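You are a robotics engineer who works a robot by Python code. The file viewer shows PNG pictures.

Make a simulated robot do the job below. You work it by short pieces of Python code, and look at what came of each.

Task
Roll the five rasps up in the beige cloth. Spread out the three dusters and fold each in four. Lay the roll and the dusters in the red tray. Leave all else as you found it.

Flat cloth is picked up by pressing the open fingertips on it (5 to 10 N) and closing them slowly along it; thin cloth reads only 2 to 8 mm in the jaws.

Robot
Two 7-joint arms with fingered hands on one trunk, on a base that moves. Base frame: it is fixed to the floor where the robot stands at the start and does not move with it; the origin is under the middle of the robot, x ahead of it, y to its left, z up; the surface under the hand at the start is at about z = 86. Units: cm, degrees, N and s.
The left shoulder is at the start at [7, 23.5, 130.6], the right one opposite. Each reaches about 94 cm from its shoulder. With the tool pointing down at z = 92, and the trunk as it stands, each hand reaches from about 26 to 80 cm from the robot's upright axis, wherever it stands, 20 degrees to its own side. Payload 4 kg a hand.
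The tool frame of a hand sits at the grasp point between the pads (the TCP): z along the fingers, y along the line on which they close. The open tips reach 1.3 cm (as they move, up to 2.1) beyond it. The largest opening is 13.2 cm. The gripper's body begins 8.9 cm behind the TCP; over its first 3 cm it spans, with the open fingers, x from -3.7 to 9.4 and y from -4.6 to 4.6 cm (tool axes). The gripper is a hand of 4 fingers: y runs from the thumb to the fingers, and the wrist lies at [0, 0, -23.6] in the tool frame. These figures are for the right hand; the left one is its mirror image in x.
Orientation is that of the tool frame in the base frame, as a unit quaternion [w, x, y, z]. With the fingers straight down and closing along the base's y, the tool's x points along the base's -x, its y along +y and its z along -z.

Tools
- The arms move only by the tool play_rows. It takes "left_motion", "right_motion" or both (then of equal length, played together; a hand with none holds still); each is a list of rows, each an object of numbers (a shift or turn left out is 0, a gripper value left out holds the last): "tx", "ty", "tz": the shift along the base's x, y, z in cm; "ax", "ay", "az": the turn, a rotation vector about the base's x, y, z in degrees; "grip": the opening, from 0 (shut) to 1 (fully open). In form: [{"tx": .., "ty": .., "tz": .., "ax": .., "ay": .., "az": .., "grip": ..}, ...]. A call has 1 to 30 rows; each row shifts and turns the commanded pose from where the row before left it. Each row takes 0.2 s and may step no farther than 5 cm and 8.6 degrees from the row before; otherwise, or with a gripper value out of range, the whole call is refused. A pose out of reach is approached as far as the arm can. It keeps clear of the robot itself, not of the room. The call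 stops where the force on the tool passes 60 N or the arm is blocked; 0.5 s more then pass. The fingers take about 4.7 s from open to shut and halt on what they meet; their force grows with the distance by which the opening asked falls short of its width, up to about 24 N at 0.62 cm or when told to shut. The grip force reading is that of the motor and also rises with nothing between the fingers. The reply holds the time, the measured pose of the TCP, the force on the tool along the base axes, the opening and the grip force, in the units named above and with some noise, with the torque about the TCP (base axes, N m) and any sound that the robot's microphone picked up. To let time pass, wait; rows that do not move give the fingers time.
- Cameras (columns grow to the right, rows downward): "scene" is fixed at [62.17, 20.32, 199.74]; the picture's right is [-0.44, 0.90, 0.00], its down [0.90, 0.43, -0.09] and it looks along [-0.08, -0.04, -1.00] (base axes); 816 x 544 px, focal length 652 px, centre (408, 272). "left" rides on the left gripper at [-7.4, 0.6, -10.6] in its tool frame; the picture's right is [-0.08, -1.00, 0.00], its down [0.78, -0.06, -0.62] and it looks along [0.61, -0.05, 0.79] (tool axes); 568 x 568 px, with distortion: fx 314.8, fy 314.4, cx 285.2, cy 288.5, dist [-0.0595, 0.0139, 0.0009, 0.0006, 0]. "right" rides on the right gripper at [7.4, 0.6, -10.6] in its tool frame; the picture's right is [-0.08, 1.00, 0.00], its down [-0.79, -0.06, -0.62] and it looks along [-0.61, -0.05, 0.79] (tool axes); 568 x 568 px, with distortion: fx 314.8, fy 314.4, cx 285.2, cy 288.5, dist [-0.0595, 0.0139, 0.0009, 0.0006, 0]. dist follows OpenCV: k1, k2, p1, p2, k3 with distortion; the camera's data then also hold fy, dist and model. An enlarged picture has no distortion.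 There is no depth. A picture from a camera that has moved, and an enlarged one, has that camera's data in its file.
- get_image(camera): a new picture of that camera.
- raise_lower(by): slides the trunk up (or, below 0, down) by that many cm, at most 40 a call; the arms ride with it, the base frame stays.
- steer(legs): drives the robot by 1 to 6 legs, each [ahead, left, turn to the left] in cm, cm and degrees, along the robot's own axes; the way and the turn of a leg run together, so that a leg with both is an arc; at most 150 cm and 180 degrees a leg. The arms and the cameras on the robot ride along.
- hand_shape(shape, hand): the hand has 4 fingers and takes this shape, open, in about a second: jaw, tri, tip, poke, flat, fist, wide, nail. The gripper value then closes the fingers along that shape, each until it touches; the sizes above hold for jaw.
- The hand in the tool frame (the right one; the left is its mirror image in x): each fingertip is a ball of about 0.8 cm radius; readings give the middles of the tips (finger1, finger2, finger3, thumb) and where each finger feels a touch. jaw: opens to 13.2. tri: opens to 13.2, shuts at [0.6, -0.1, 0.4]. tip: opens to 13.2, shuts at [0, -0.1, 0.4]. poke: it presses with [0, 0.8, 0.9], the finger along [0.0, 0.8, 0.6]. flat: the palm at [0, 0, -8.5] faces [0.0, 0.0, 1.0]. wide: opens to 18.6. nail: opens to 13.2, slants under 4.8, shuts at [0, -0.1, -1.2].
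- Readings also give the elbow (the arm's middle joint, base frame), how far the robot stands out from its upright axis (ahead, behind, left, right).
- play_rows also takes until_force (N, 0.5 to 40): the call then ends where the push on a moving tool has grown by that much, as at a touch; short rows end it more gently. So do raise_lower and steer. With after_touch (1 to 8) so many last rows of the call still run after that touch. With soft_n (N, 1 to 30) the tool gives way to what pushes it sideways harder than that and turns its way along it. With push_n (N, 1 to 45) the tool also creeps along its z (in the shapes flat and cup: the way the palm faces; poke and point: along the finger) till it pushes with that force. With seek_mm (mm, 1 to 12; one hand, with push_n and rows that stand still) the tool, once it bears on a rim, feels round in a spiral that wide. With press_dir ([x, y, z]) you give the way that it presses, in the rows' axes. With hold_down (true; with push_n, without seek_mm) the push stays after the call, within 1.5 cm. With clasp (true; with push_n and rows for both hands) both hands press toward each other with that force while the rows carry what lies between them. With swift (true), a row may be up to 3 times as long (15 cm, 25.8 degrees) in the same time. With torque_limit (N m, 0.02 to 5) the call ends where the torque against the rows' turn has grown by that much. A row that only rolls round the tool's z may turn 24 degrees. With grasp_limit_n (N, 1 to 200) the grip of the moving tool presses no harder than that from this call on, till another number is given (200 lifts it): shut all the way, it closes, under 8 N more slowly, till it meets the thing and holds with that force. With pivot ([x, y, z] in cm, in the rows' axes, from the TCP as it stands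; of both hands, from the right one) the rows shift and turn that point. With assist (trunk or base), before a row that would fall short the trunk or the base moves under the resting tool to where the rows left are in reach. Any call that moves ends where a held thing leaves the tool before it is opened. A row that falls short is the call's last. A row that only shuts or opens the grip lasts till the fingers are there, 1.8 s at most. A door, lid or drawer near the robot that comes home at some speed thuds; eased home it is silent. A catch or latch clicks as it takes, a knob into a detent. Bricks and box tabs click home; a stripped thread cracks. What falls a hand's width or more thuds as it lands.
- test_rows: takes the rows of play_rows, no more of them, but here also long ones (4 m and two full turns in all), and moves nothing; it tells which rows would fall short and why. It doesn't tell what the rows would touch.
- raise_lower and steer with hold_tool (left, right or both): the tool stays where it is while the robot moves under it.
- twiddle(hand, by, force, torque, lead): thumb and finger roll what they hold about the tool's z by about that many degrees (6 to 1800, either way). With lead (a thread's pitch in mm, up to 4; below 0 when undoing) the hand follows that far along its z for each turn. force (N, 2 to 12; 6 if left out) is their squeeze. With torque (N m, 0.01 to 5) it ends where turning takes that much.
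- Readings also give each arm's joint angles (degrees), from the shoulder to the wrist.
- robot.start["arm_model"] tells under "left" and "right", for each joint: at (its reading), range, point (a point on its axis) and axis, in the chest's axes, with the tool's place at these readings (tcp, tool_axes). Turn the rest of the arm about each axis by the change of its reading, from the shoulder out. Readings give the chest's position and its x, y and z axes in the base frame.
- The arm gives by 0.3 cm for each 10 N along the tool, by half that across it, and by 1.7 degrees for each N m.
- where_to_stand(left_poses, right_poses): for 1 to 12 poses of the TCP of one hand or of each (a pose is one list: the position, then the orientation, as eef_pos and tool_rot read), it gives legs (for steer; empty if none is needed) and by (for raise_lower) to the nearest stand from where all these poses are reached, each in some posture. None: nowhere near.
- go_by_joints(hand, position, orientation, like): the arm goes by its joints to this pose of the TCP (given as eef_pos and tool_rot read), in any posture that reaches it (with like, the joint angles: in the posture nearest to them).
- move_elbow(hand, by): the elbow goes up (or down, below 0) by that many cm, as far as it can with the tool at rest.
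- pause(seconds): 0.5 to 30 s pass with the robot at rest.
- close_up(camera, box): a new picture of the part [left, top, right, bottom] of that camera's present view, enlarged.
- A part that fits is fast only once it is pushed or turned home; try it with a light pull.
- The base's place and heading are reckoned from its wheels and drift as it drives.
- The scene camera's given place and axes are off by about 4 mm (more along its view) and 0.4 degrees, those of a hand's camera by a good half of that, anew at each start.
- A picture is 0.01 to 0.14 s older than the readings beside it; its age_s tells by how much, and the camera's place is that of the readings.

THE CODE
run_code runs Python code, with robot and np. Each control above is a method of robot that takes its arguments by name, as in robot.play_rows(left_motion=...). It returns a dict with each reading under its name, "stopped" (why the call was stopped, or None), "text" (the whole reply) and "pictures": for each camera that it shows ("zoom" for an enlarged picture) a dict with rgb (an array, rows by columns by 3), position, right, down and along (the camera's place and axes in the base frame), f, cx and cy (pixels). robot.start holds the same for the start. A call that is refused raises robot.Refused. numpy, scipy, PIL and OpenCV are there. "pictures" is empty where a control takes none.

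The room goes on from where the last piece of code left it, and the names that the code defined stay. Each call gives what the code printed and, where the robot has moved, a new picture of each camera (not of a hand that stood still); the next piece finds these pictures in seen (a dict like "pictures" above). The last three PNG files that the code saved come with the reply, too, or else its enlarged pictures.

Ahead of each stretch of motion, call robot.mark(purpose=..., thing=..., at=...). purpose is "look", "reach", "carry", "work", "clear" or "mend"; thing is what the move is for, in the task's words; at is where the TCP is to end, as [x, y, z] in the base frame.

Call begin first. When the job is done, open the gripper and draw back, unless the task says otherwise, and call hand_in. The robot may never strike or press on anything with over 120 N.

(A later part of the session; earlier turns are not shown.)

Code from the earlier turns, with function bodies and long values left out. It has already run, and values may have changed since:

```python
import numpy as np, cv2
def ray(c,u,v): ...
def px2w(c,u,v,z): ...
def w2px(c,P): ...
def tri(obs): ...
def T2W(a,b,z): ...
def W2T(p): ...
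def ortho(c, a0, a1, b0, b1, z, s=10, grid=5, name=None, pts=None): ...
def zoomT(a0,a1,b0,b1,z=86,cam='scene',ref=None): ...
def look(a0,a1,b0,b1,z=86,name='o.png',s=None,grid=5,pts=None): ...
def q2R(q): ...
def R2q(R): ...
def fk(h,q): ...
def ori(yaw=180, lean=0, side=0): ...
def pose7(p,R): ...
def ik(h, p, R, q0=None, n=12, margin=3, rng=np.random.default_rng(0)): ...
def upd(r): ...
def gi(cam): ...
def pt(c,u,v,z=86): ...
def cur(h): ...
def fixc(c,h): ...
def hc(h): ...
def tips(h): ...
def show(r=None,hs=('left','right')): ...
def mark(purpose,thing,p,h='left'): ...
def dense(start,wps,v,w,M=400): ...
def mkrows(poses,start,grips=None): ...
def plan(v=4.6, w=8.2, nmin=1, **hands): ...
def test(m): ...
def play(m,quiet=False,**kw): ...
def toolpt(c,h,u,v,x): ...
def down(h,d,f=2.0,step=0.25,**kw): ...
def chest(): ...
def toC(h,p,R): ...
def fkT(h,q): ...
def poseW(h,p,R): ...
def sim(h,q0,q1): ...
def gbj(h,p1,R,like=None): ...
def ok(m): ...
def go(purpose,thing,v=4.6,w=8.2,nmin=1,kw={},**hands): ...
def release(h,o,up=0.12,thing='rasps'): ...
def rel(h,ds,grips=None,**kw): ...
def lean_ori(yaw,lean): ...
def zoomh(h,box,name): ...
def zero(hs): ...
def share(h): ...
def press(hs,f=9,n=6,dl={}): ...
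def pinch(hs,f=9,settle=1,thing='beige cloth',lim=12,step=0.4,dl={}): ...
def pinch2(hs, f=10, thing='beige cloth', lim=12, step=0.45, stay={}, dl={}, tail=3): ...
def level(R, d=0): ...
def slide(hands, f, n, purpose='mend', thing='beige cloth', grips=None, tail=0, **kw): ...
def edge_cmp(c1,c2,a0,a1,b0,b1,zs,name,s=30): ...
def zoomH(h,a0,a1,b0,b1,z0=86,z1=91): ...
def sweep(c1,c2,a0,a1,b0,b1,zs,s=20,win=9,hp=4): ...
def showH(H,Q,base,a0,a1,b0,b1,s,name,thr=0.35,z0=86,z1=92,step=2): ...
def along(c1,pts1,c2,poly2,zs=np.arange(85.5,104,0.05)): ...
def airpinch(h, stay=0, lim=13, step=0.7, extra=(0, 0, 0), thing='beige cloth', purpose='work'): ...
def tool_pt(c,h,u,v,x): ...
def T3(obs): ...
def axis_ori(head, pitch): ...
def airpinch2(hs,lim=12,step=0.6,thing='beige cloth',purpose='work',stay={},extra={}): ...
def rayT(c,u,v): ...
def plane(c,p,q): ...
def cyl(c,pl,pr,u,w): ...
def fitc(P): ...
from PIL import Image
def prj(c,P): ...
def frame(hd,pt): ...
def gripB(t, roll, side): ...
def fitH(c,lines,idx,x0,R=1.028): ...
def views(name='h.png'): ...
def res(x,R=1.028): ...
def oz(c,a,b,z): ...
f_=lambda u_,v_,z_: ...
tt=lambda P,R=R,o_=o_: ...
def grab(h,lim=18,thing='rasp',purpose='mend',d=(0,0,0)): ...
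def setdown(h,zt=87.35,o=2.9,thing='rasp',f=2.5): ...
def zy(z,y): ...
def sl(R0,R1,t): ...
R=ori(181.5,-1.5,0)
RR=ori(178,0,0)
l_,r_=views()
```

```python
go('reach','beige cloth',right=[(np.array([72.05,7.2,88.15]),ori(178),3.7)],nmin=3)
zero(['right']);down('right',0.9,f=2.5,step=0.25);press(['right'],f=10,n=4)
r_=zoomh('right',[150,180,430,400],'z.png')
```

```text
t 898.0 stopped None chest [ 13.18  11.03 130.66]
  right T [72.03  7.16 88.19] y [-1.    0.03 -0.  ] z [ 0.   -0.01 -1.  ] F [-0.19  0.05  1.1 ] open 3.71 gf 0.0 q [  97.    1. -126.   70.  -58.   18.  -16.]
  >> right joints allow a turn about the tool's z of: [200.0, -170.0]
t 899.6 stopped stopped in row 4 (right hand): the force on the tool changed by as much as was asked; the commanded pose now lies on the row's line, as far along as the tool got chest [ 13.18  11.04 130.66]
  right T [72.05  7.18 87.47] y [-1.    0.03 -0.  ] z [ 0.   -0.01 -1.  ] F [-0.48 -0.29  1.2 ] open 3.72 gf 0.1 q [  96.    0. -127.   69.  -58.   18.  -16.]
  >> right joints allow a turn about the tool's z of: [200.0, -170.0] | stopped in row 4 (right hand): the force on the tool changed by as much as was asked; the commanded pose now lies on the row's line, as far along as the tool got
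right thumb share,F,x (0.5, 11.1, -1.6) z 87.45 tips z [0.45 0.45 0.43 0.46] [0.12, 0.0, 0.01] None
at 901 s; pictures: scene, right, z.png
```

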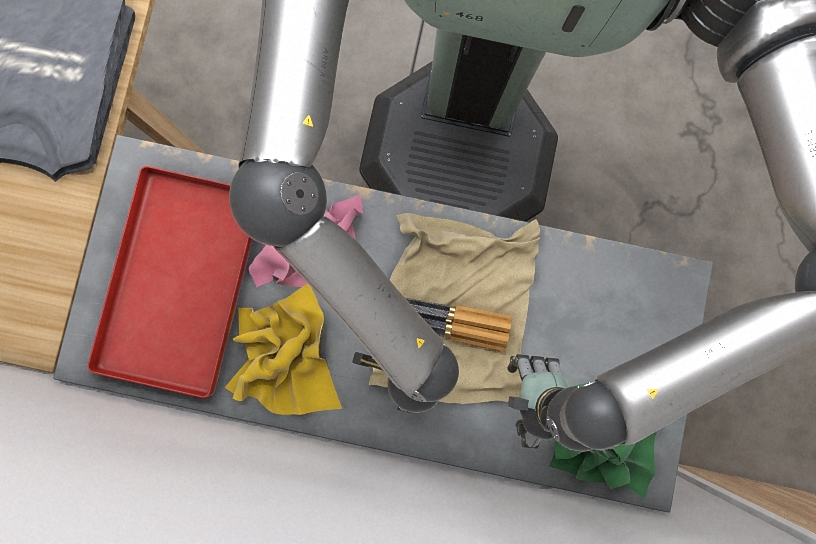

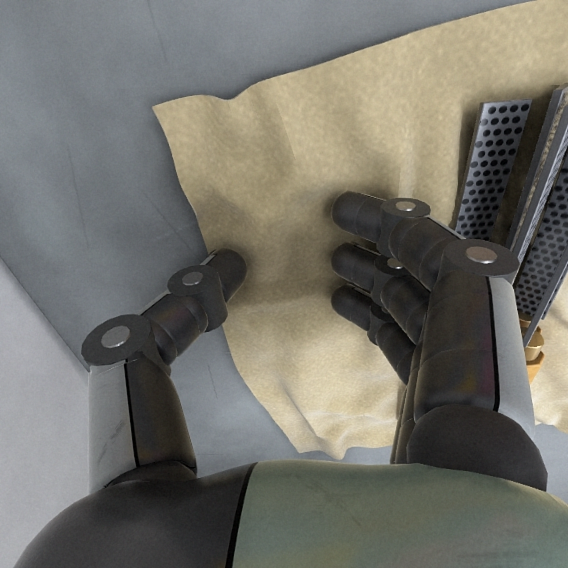

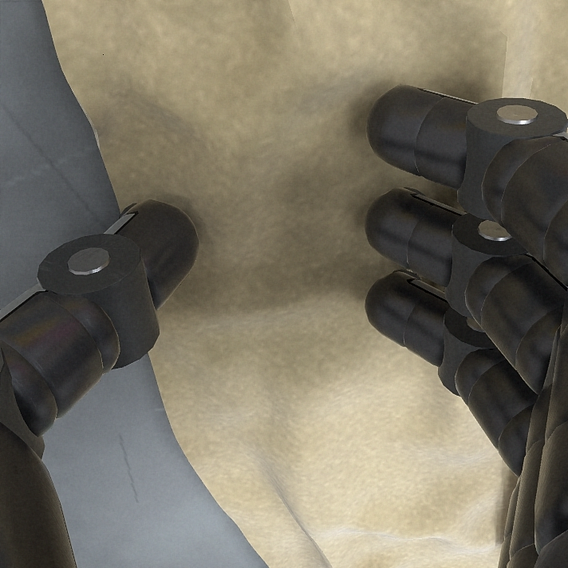

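```python
pinch2(['right'],f=10,lim=16,stay={'right':-1})
l_,r_=views()
```

```text
t 903.3 stopped None chest [ 13.08  11.02 130.69]
  right T [70.55  7.33 87.24] y [-1.    0.03 -0.  ] z [ 0. -0. -1.] F [ 2.06 -0.4  12.3 ] open 0.83 gf 16.2 q [  96.    2. -126.   73.  -58.   15.  -14.]
  >> left_mean force: [-0.18, -0.15, -0.08] | right_mean force: [1.98, 0.27, 10.87] | right joints allow a turn about the tool's z of: [200.0, -170.0]
right [[2.28, 0.51, 0.24], [-0.06, 1.12, 0.45], [-2.3, 0.44, 0.19], [0.04, -0.63, 0.01]]
at 903 s; pictures: scene, right, h.png
```

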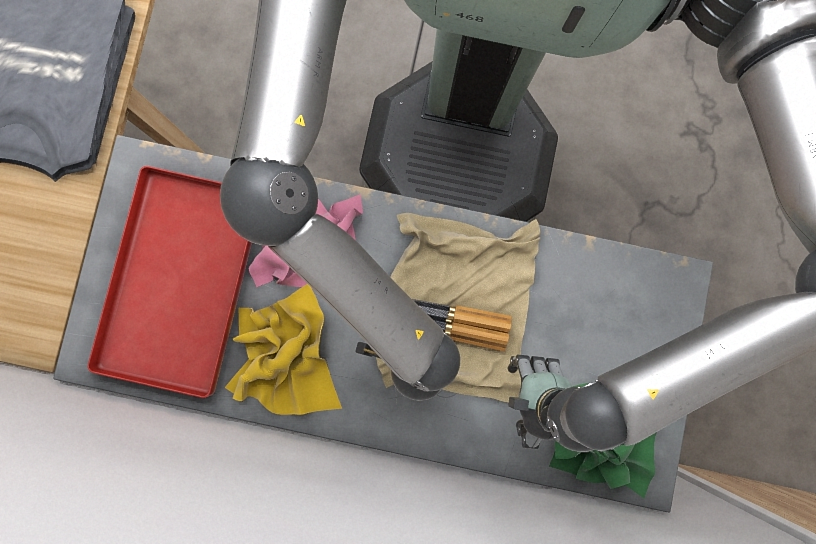

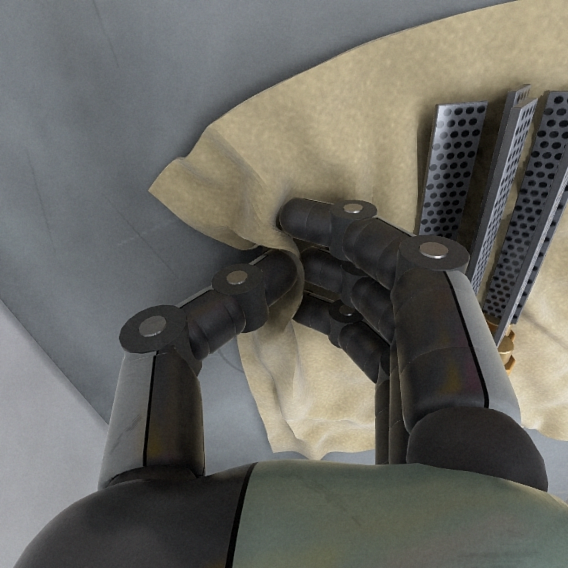

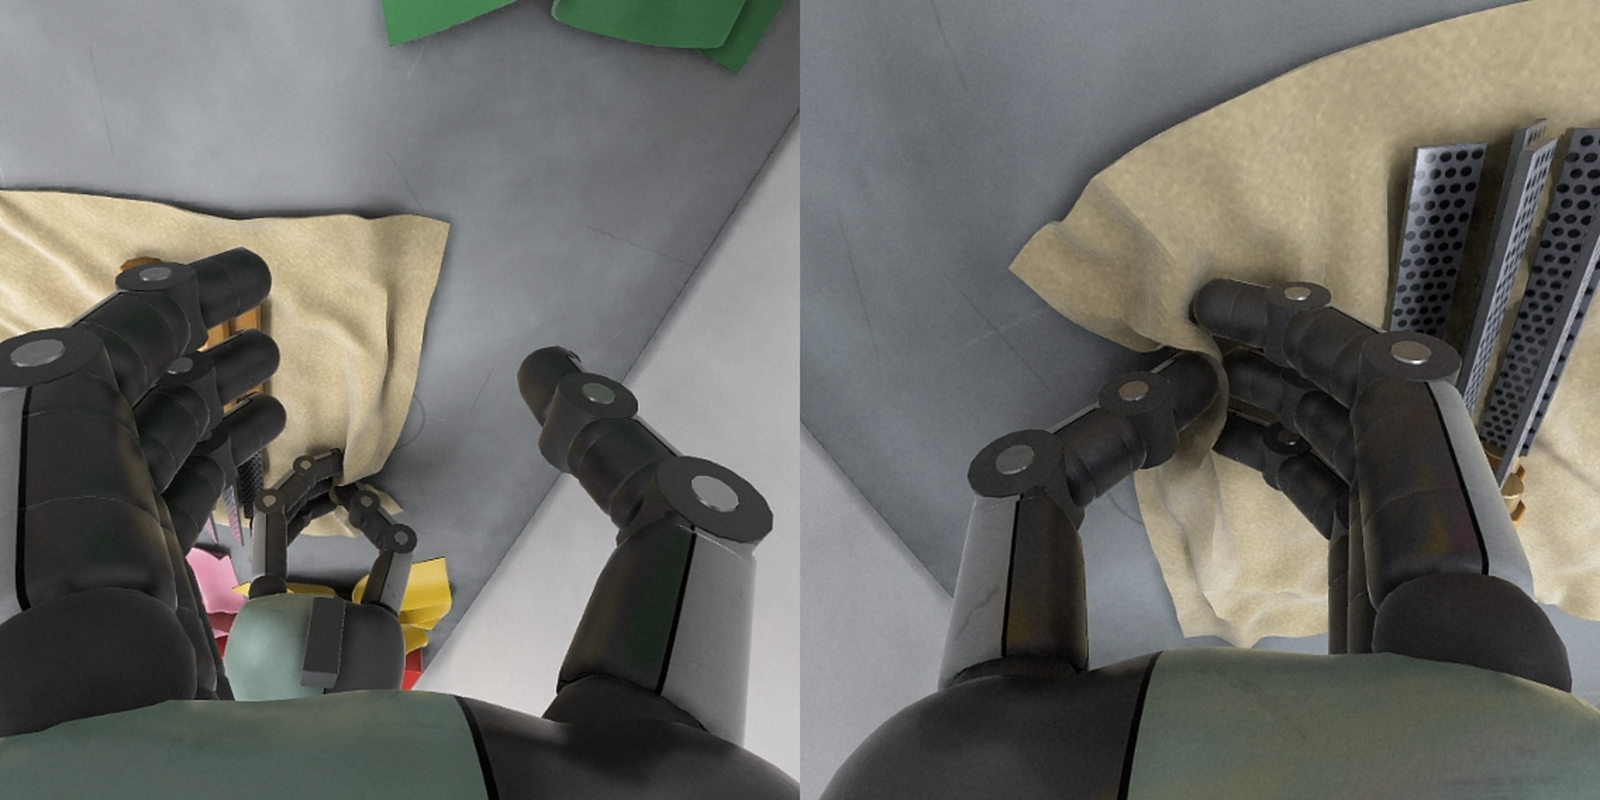

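```python
r_=zoomh('right',[200,190,380,370],'z.png')
l_=zoomh('left',[190,260,330,400],'z2.png')
```

```text
at 903 s; pictures: z.png, z2.png
```

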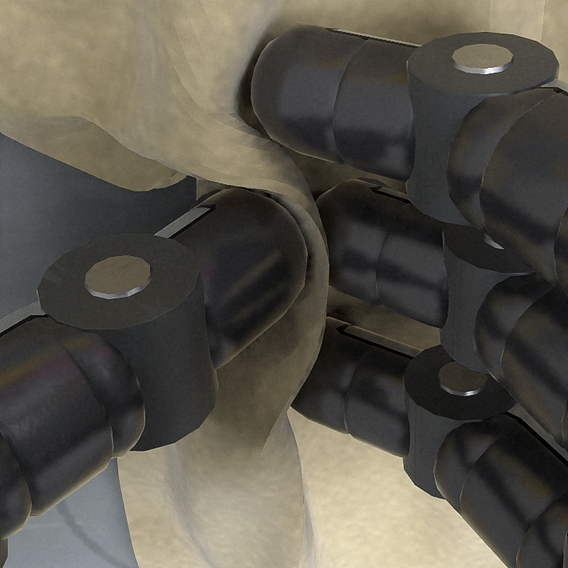

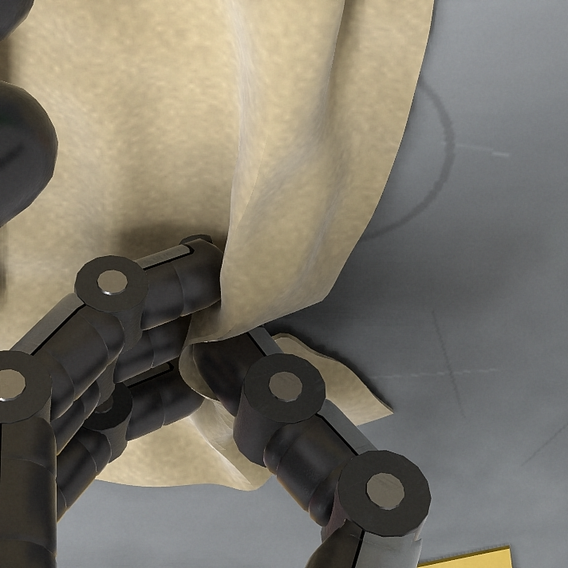

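```python
go('work','beige cloth',v=2.2,right=[(np.array([69.7,7.3,89.6]),ori(178),None),(np.array([67.8,7.3,91.3]),ori(178),None),(np.array([65.6,7.3,92.0]),ori(178),None)])
l_,r_=views()
c,o=look(42,86,-6,34,z=87,name='o.png')
```

```text
t 904.9 stopped None chest [ 13.18  11.   130.63]
  right T [65.43  7.21 91.52] y [-1.    0.04  0.  ] z [-0.  0. -1.] F [-0.84 -0.52  1.2 ] open 0.2 gf 16.1 q [ 101.    8. -120.   90.  -61.   11.   -6.]
  >> right joints allow a turn about the tool's z of: [180.0, -180.0]
at 905 s; pictures: scene, right, h.png, o.png
```

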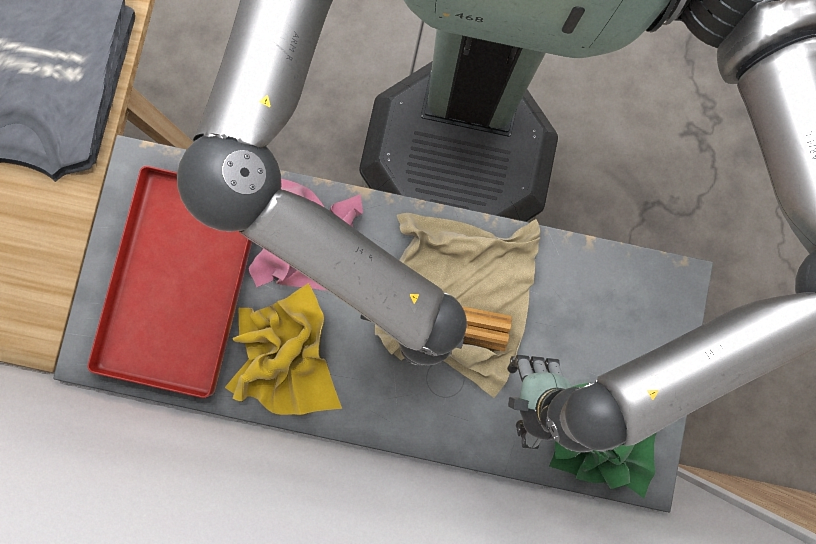

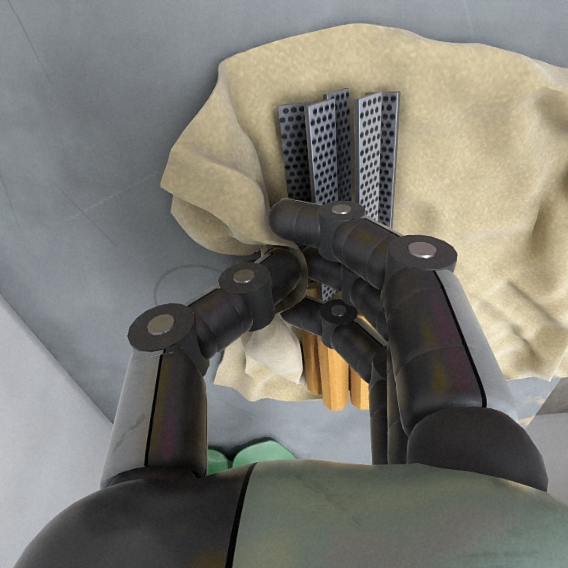

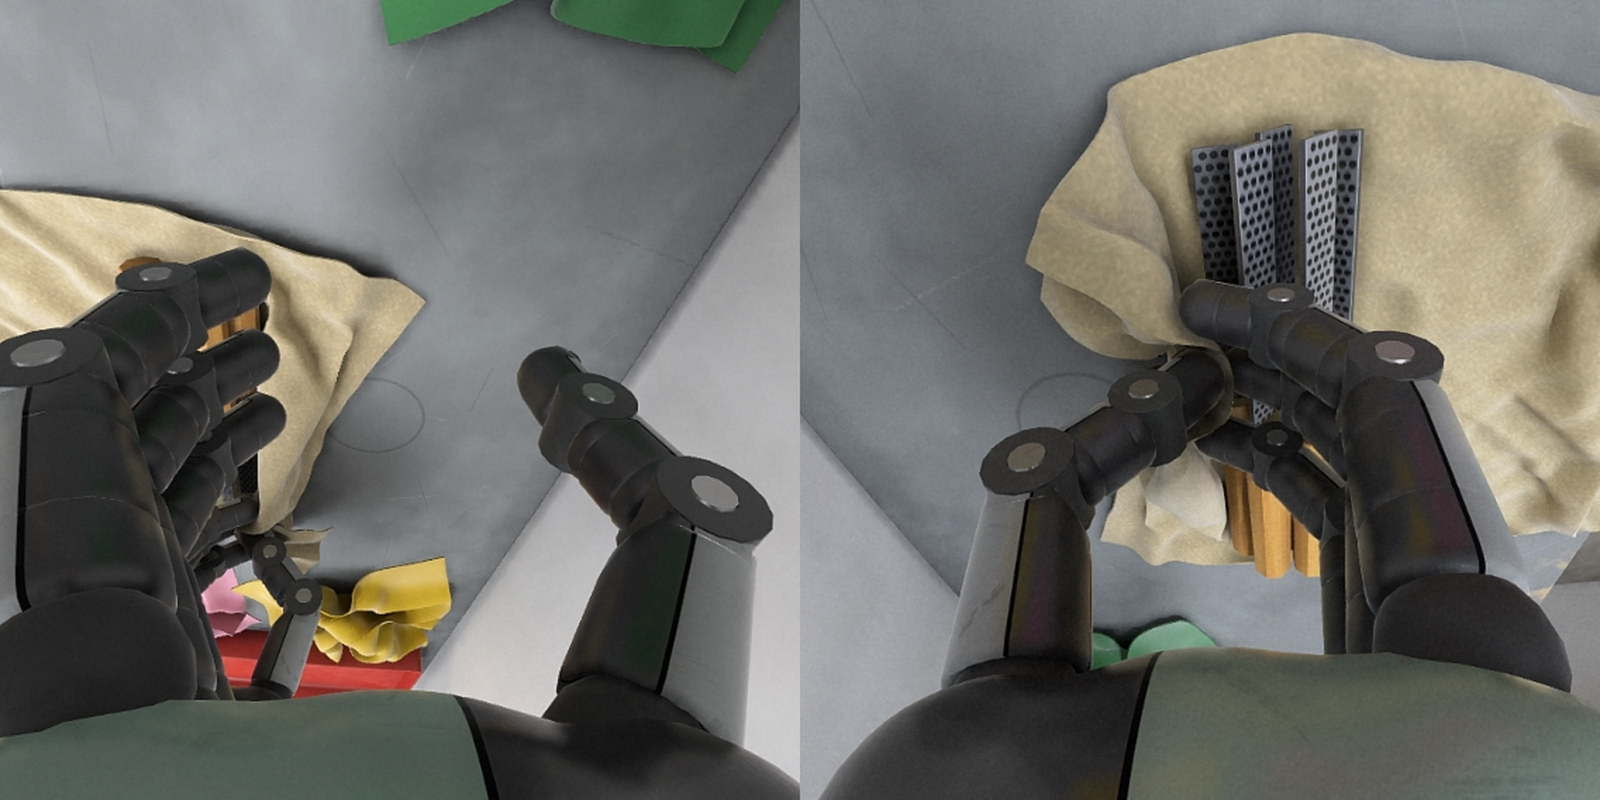

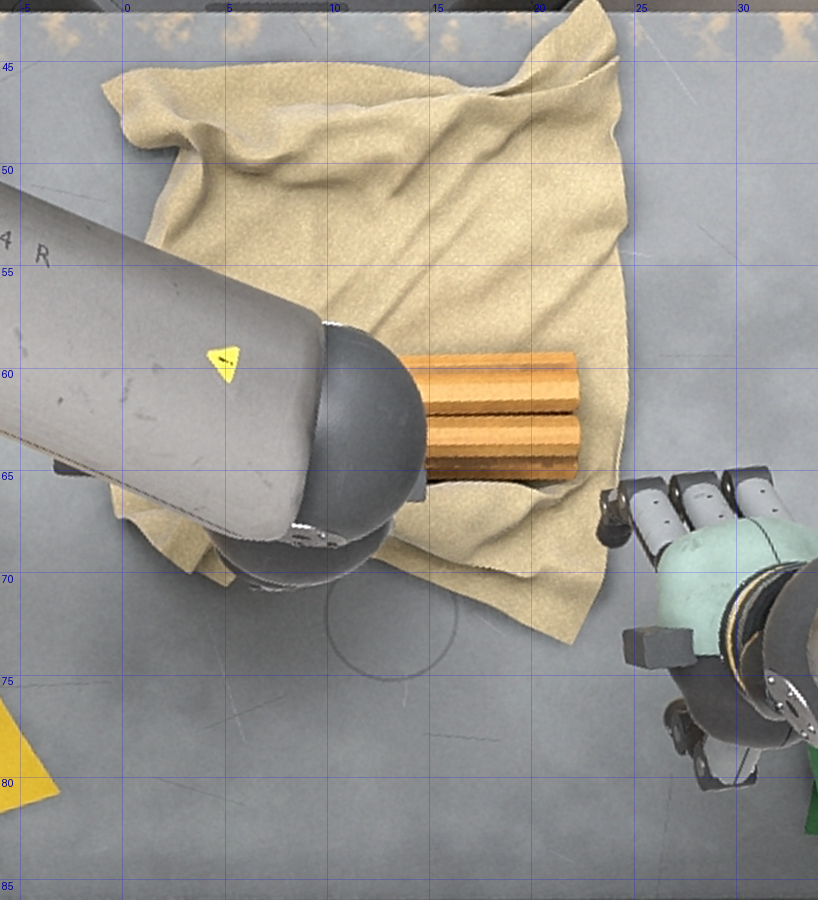

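```python
lz=zoomh('left',[160,170,360,390],'z.png')
rz=zoomh('right',[190,290,340,440],'z2.png')
cz=zoomT(62,78,8,28,87);Image.fromarray(cz['rgb']).save('z3.png')
print(lz['rgb'].shape,rz['rgb'].shape,cz['rgb'].shape)
```

```text
(568, 568, 3) (568, 568, 3) (544, 816, 3)
at 905 s; pictures: z.png, z2.png, z3.png
```

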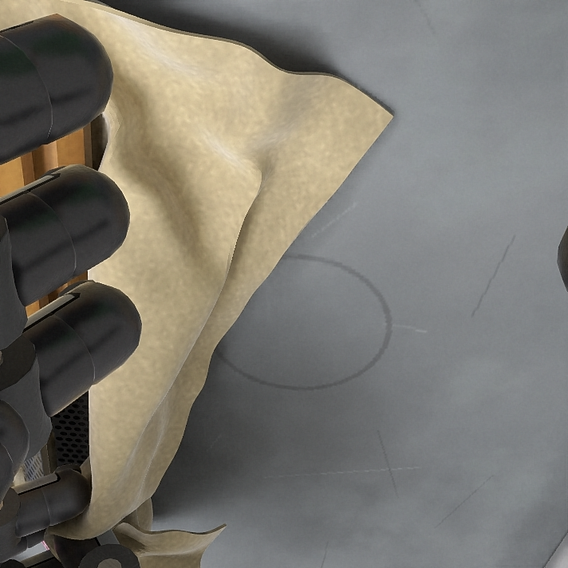

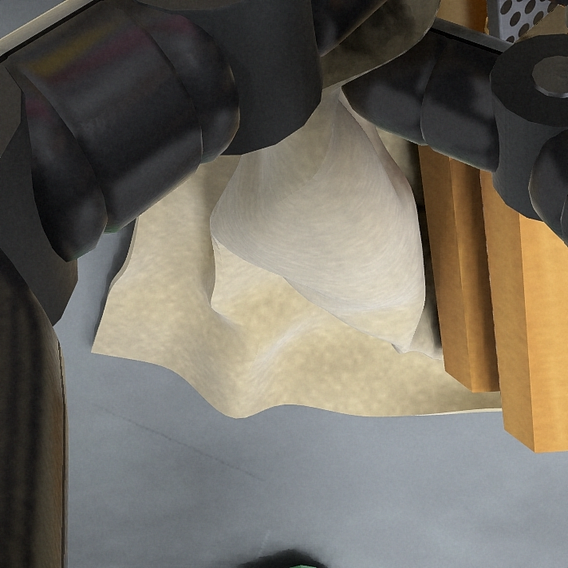

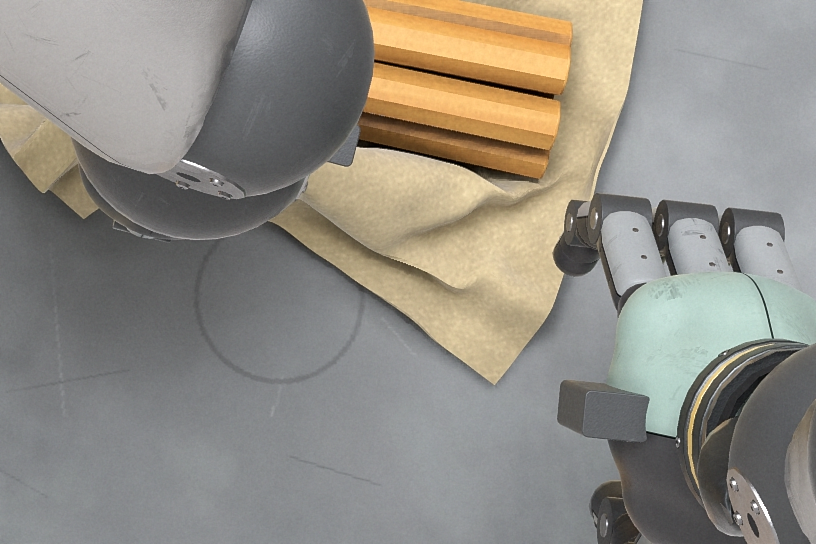

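```python
print('corner',T3([(lz,394,116),(rz,92,352),(cz,496,384)]),T3([(rz,92,352),(cz,496,384)]),T3([(lz,394,116),(rz,92,352)]))
print('ridge end',T3([(lz,260,178),(rz,213,312),(cz,468,290)]))
hemL=[(394,116),(360,162),(330,200),(295,240),(265,280),(240,315),(215,352),(207,383),(190,412),(180,450),(155,495)]
hemS=[(496,384),(450,352),(410,319),(370,293),(330,266),(300,243),(272,222)]
def curve(c,pts,z): return np.array([W2T(px2w(c,u,v,z))[:2] for u,v in pts])
for u,v in hemS[1:]:
    best=[]
    for z in np.arange(85.5,92,0.1):
        p=W2T(px2w(cz,u,v,z))[:2];C=curve(lz,hemL,z)
        C=np.vstack([np.linspace(C[i],C[i+1],20) for i in range(len(C)-1)])
        best.append((np.linalg.norm(C-p,axis=1).min(),z,p))
    b=min(best,key=lambda x:x[0]);print(u,v,np.round(b[0],2),round(b[1],1),np.round(b[2],1))
```

```text
corner (array([73.55, 22.13, 85.89]), [0.08, 0.11, 0.11]) (array([73.58, 22.25, 85.72]), [0.06, 0.06]) (array([73.51, 22.05, 85.89]), [0.07, 0.07])
ridge end (array([70.16, 20.05, 86.74]), [0.18, 0.17, 0.26])
450 352 0.02 86.1 [72.8 20.2]
410 319 0.03 86.3 [71.9 18.4]
370 293 0.04 86.1 [71.2 16.7]
330 266 0.04 86.0 [70.5 14.9]
300 243 0.03 86.4 [69.9 13.6]
272 222 0.01 87.4 [69.3 12.3]
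at 905 s; pictures: none, as the robot has not moved
```

```python
go('reach','beige cloth',left=[(np.array([70.9,21.8,91.5]),ori(186),2.9),(np.array([70.55,21.2,89.3]),ori(186),2.9)],v=3.5)
print(tips('left'))
l_=zoomh('left',[150,160,410,420],'z.png')
for n,p in dict(corner=(73.55,22.1,86.1),hem=(72.8,20.2,86.1)).items(): print(n,prj(l_,np.array(p)))
_=ortho(hc('left'),62,78,12,30,86.15,s=40,grid=1,name='o.png',pts=[t for t in tips('left')])
```

```text
t 906.2 stopped None chest [ 13.18  10.99 130.63]
  left T [70.49 21.18 89.31] y [-0.99 -0.1   0.  ] z [ 0.  0. -1.] F [-0.48 -0.29 -0.1 ] open 3.32 gf 0.1 q [  93.   20. -113.   82.  -68.    5.  -21.]
  >> left joints allow a turn about the tool's z of: [170.0, -200.0]
[[67.86 23.2  88.78]
 [68.15 20.92 88.76]
 [68.34 18.7  88.82]
 [72.97 21.47 89.06]]
corner [[437.48 149.78]]
hem [[383.29 215.1 ]]
at 906 s; pictures: scene, left, z.png, o.png
```

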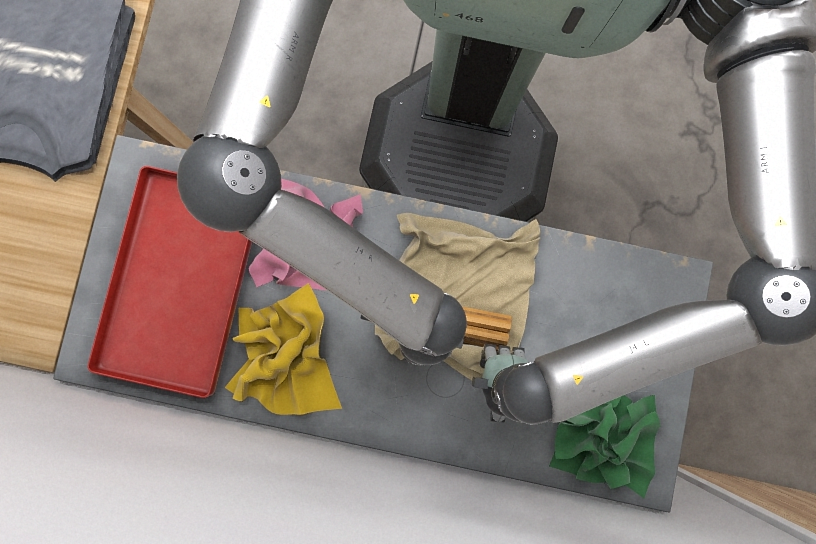

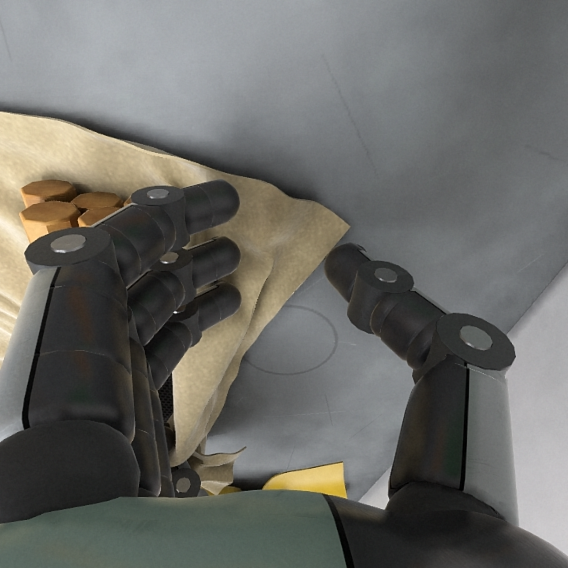

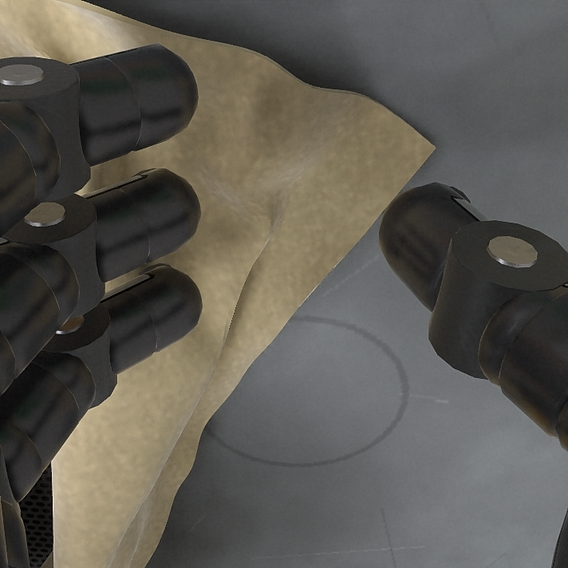

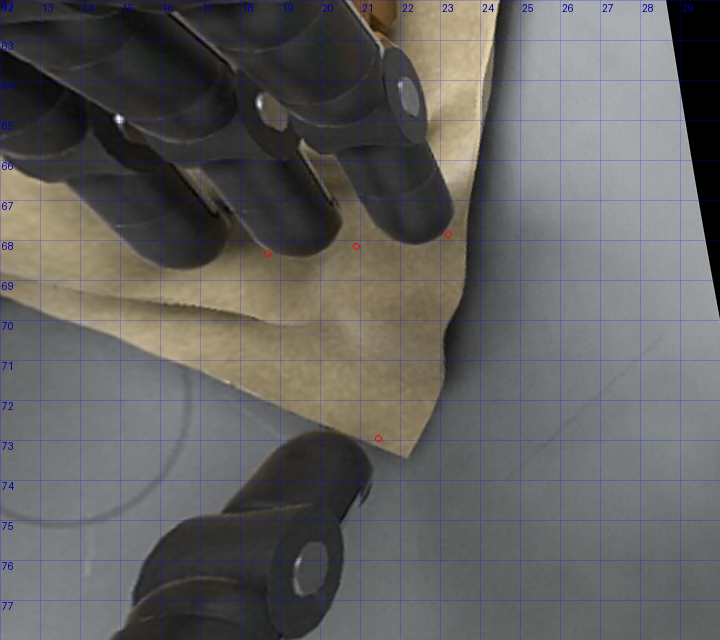

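```python
go('reach','beige cloth',left=[(np.array([70.42,21.3,88.05]),ori(186),2.9)],nmin=2)
zero(['left']);down('left',0.9,f=2.5,step=0.25);press(['left'],f=10,n=4)
print(tips('left'))
l_=zoomh('left',[150,160,410,420],'z.png')
```

```text
t 907.1 stopped None chest [ 13.19  10.96 130.63]
  left T [70.42 21.21 88.08] y [-0.99 -0.1  -0.  ] z [ 0. -0. -1.] F [-0.53 -0.08  0.4 ] open 2.87 gf 0.0 q [  91.   20. -114.   82.  -67.    4.  -22.]
  >> left joints allow a turn about the tool's z of: [170.0, -200.0]
t 908.7 stopped stopped in row 4 (left hand): the force on the tool changed by as much as was asked; the commanded pose now lies on the row's line, as far along as the tool got chest [ 13.18  10.96 130.63]
  left T [70.53 21.3  87.32] y [-0.99 -0.1  -0.  ] z [ 0. -0. -1.] F [-0.24 -0.15  0.5 ] open 2.87 gf 0.0 q [  91.   19. -114.   81.  -67.    4.  -22.]
  >> left joints allow a turn about the tool's z of: [160.0, -200.0] | stopped in row 4 (left hand): the force on the tool changed by as much as was asked; the commanded pose now lies on the row's line, as far along as the tool got
left thumb share,F,x (0.03, 11.0, -1.2) z 87.24 tips z [0.54 0.45 0.49 0.38] [0.07, 0.19, 0.0] None
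[[68.04 23.3  86.7 ]
 [68.32 21.01 86.79]
 [68.55 18.75 86.76]
 [72.88 21.5  86.86]]
at 910 s; pictures: scene, left, z.png
```

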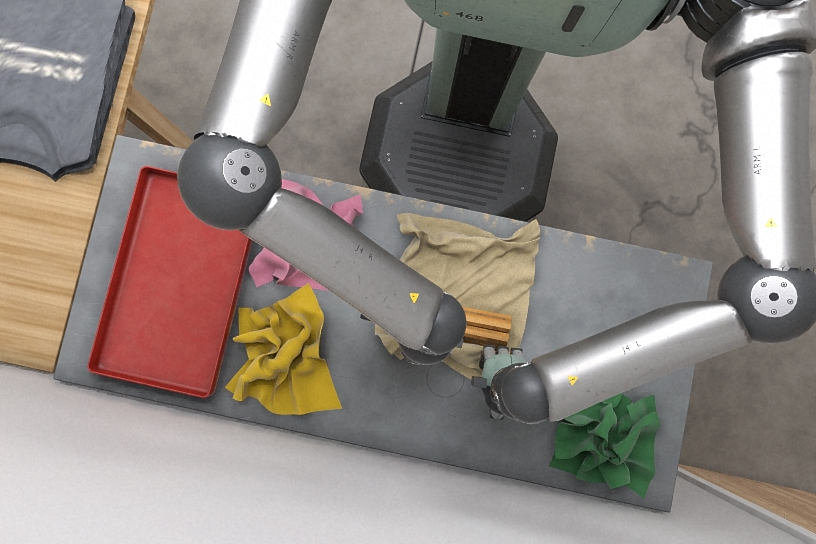

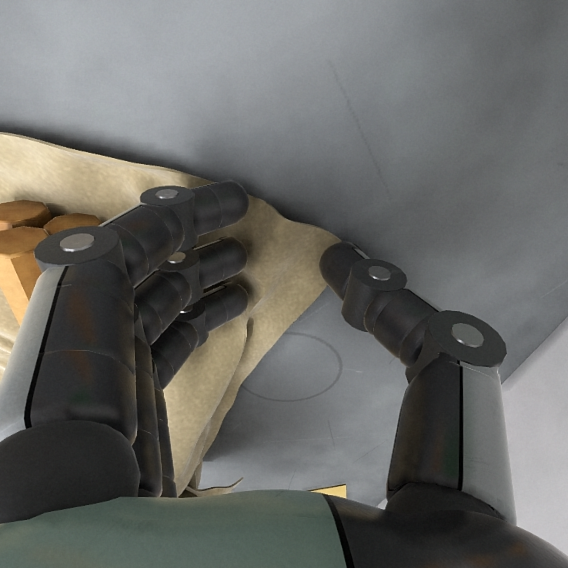

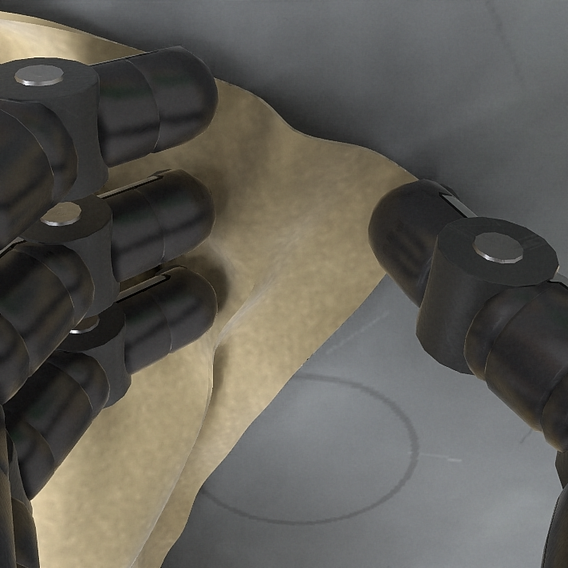

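```python
mark('work','beige cloth',cur('left')[0],'left')
press(['left'],f=10,n=4,dl={'left':2.5})
print(tips('left'))
```

```text
left thumb share,F,x (0.65, 9.6, -1.0) z 87.25 tips z [0.59 0.51 0.48 0.32] [0.15, -0.11, 0.01] None
[[68.17 23.26 86.74]
 [68.29 21.02 86.83]
 [68.57 18.76 86.85]
 [72.96 21.5  86.84]]
at 911 s; pictures: scene
```

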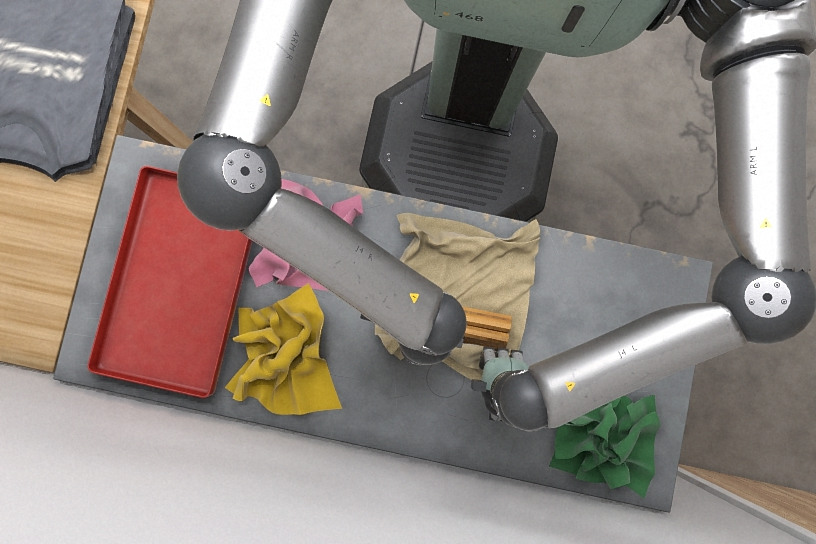

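```python
pinch2(['left'],f=10,lim=16,stay={'left':-1},step=0.4)
l_=zoomh('left',[170,170,400,400],'z.png')
l_,r_=views()
```

```text
t 913.1 stopped None chest [ 13.07  10.98 130.68]
  left T [69.35 21.02 87.05] y [-0.99 -0.1   0.04] z [-0.04 -0.01 -1.  ] F [ 2.3   0.99 12.1 ] open 0.88 gf 16.1 q [  90.   19. -113.   81.  -68.    6.  -22.]
  >> left_mean force: [2.1, 1.18, 11.19] | right_mean force: [-0.57, -0.19, 0.45] | left joints allow a turn about the tool's z of: [160.0, -200.0]
left [[-2.29, 0.52, 0.17], [-0.03, 1.13, 0.37], [2.29, 0.63, 0.19], [0.03, -0.57, -0.04]]
at 913 s; pictures: scene, left, z.png, h.png
```

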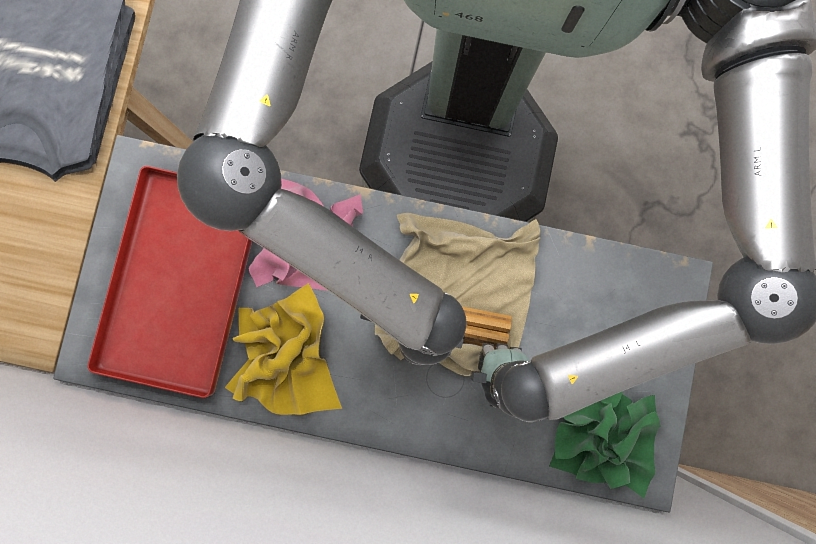

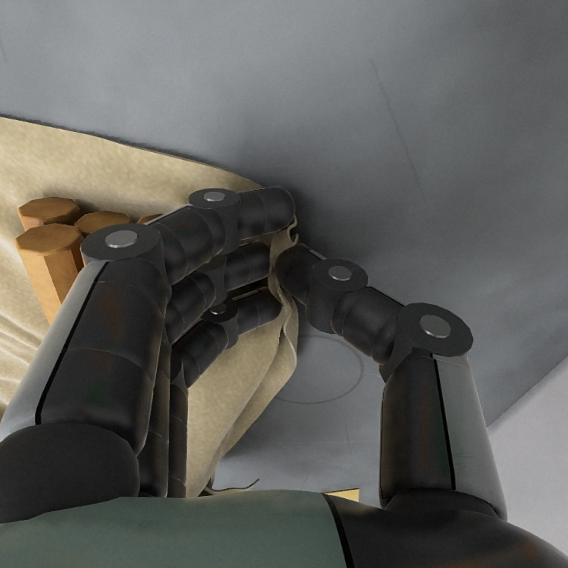

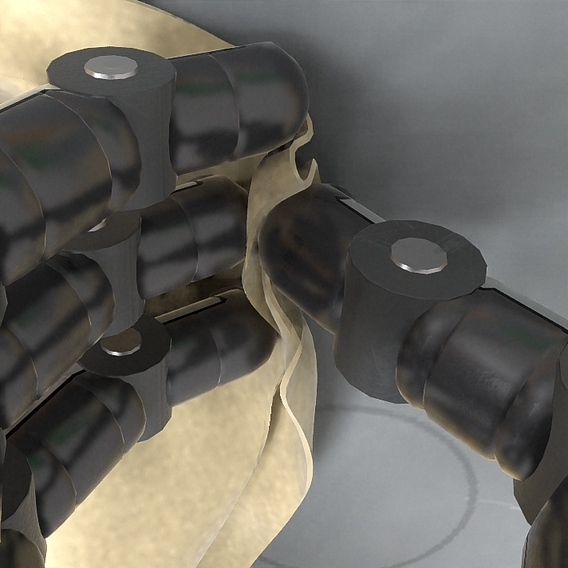

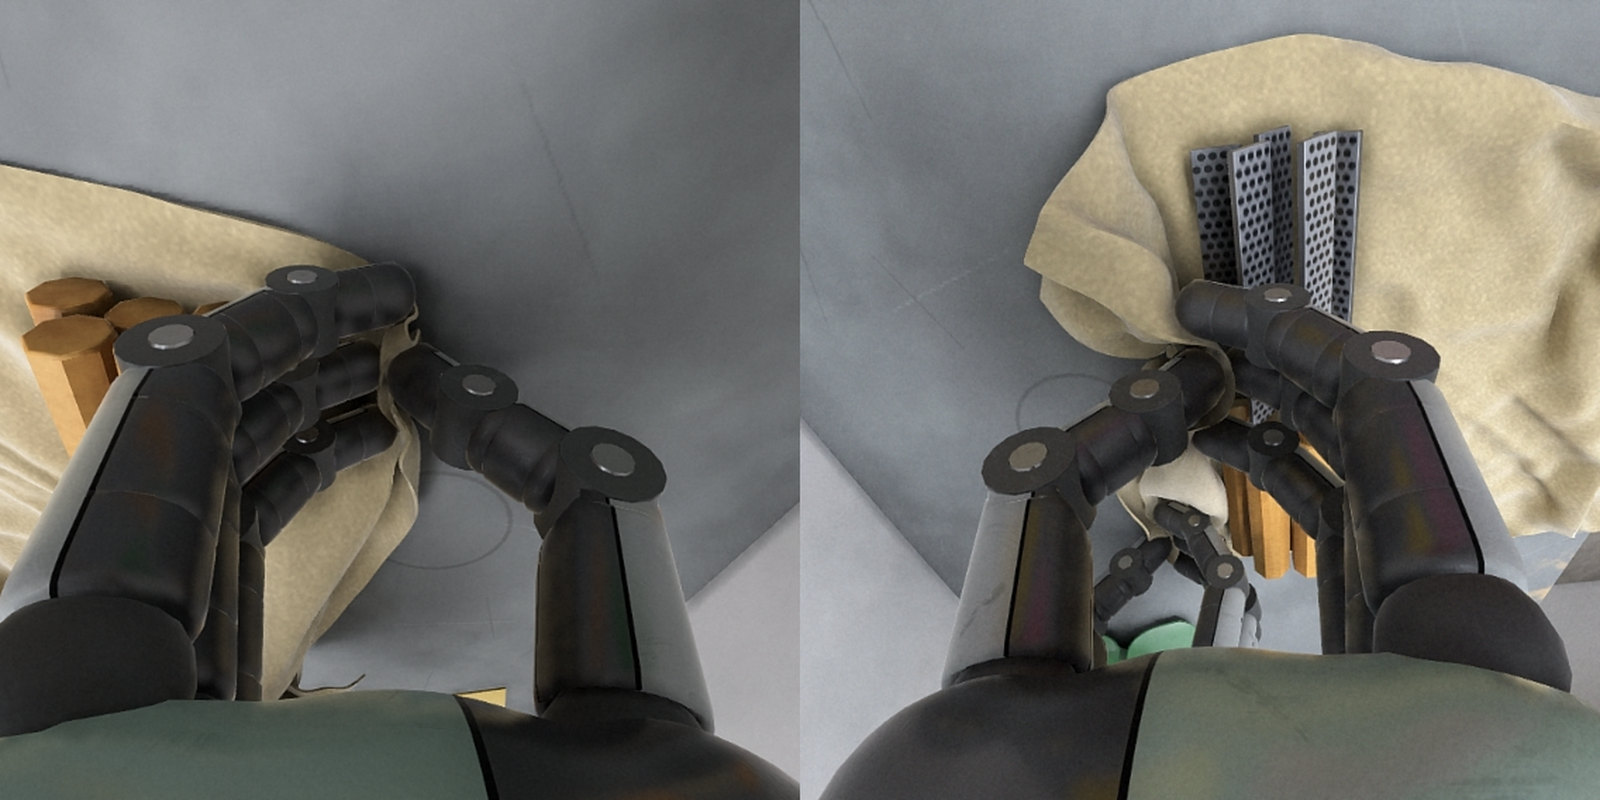

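```python
go('work','beige cloth',v=2.0,left=[(np.array([68.9,21.4,89.4]),ori(186,-2),None),(np.array([67.2,22.0,91.0]),ori(185,-1),None),(np.array([65.3,22.4,91.7]),ori(184),None)])
l_,r_=views()
c,o=look(52,78,-6,30,z=89,name='o.png')
```

```text
t 914.7 stopped None chest [ 13.16  11.   130.66]
  left T [65.08 22.59 91.15] y [-1.   -0.08  0.01] z [-0.01  0.   -1.  ] F [ 0.1  -0.44 -0.1 ] open 0.58 gf 15.8 q [  94.   27. -111.   98.  -71.    1.  -15.]
  >> left joints allow a turn about the tool's z of: [170.0, -190.0]
at 915 s; pictures: scene, left, h.png, o.png
```

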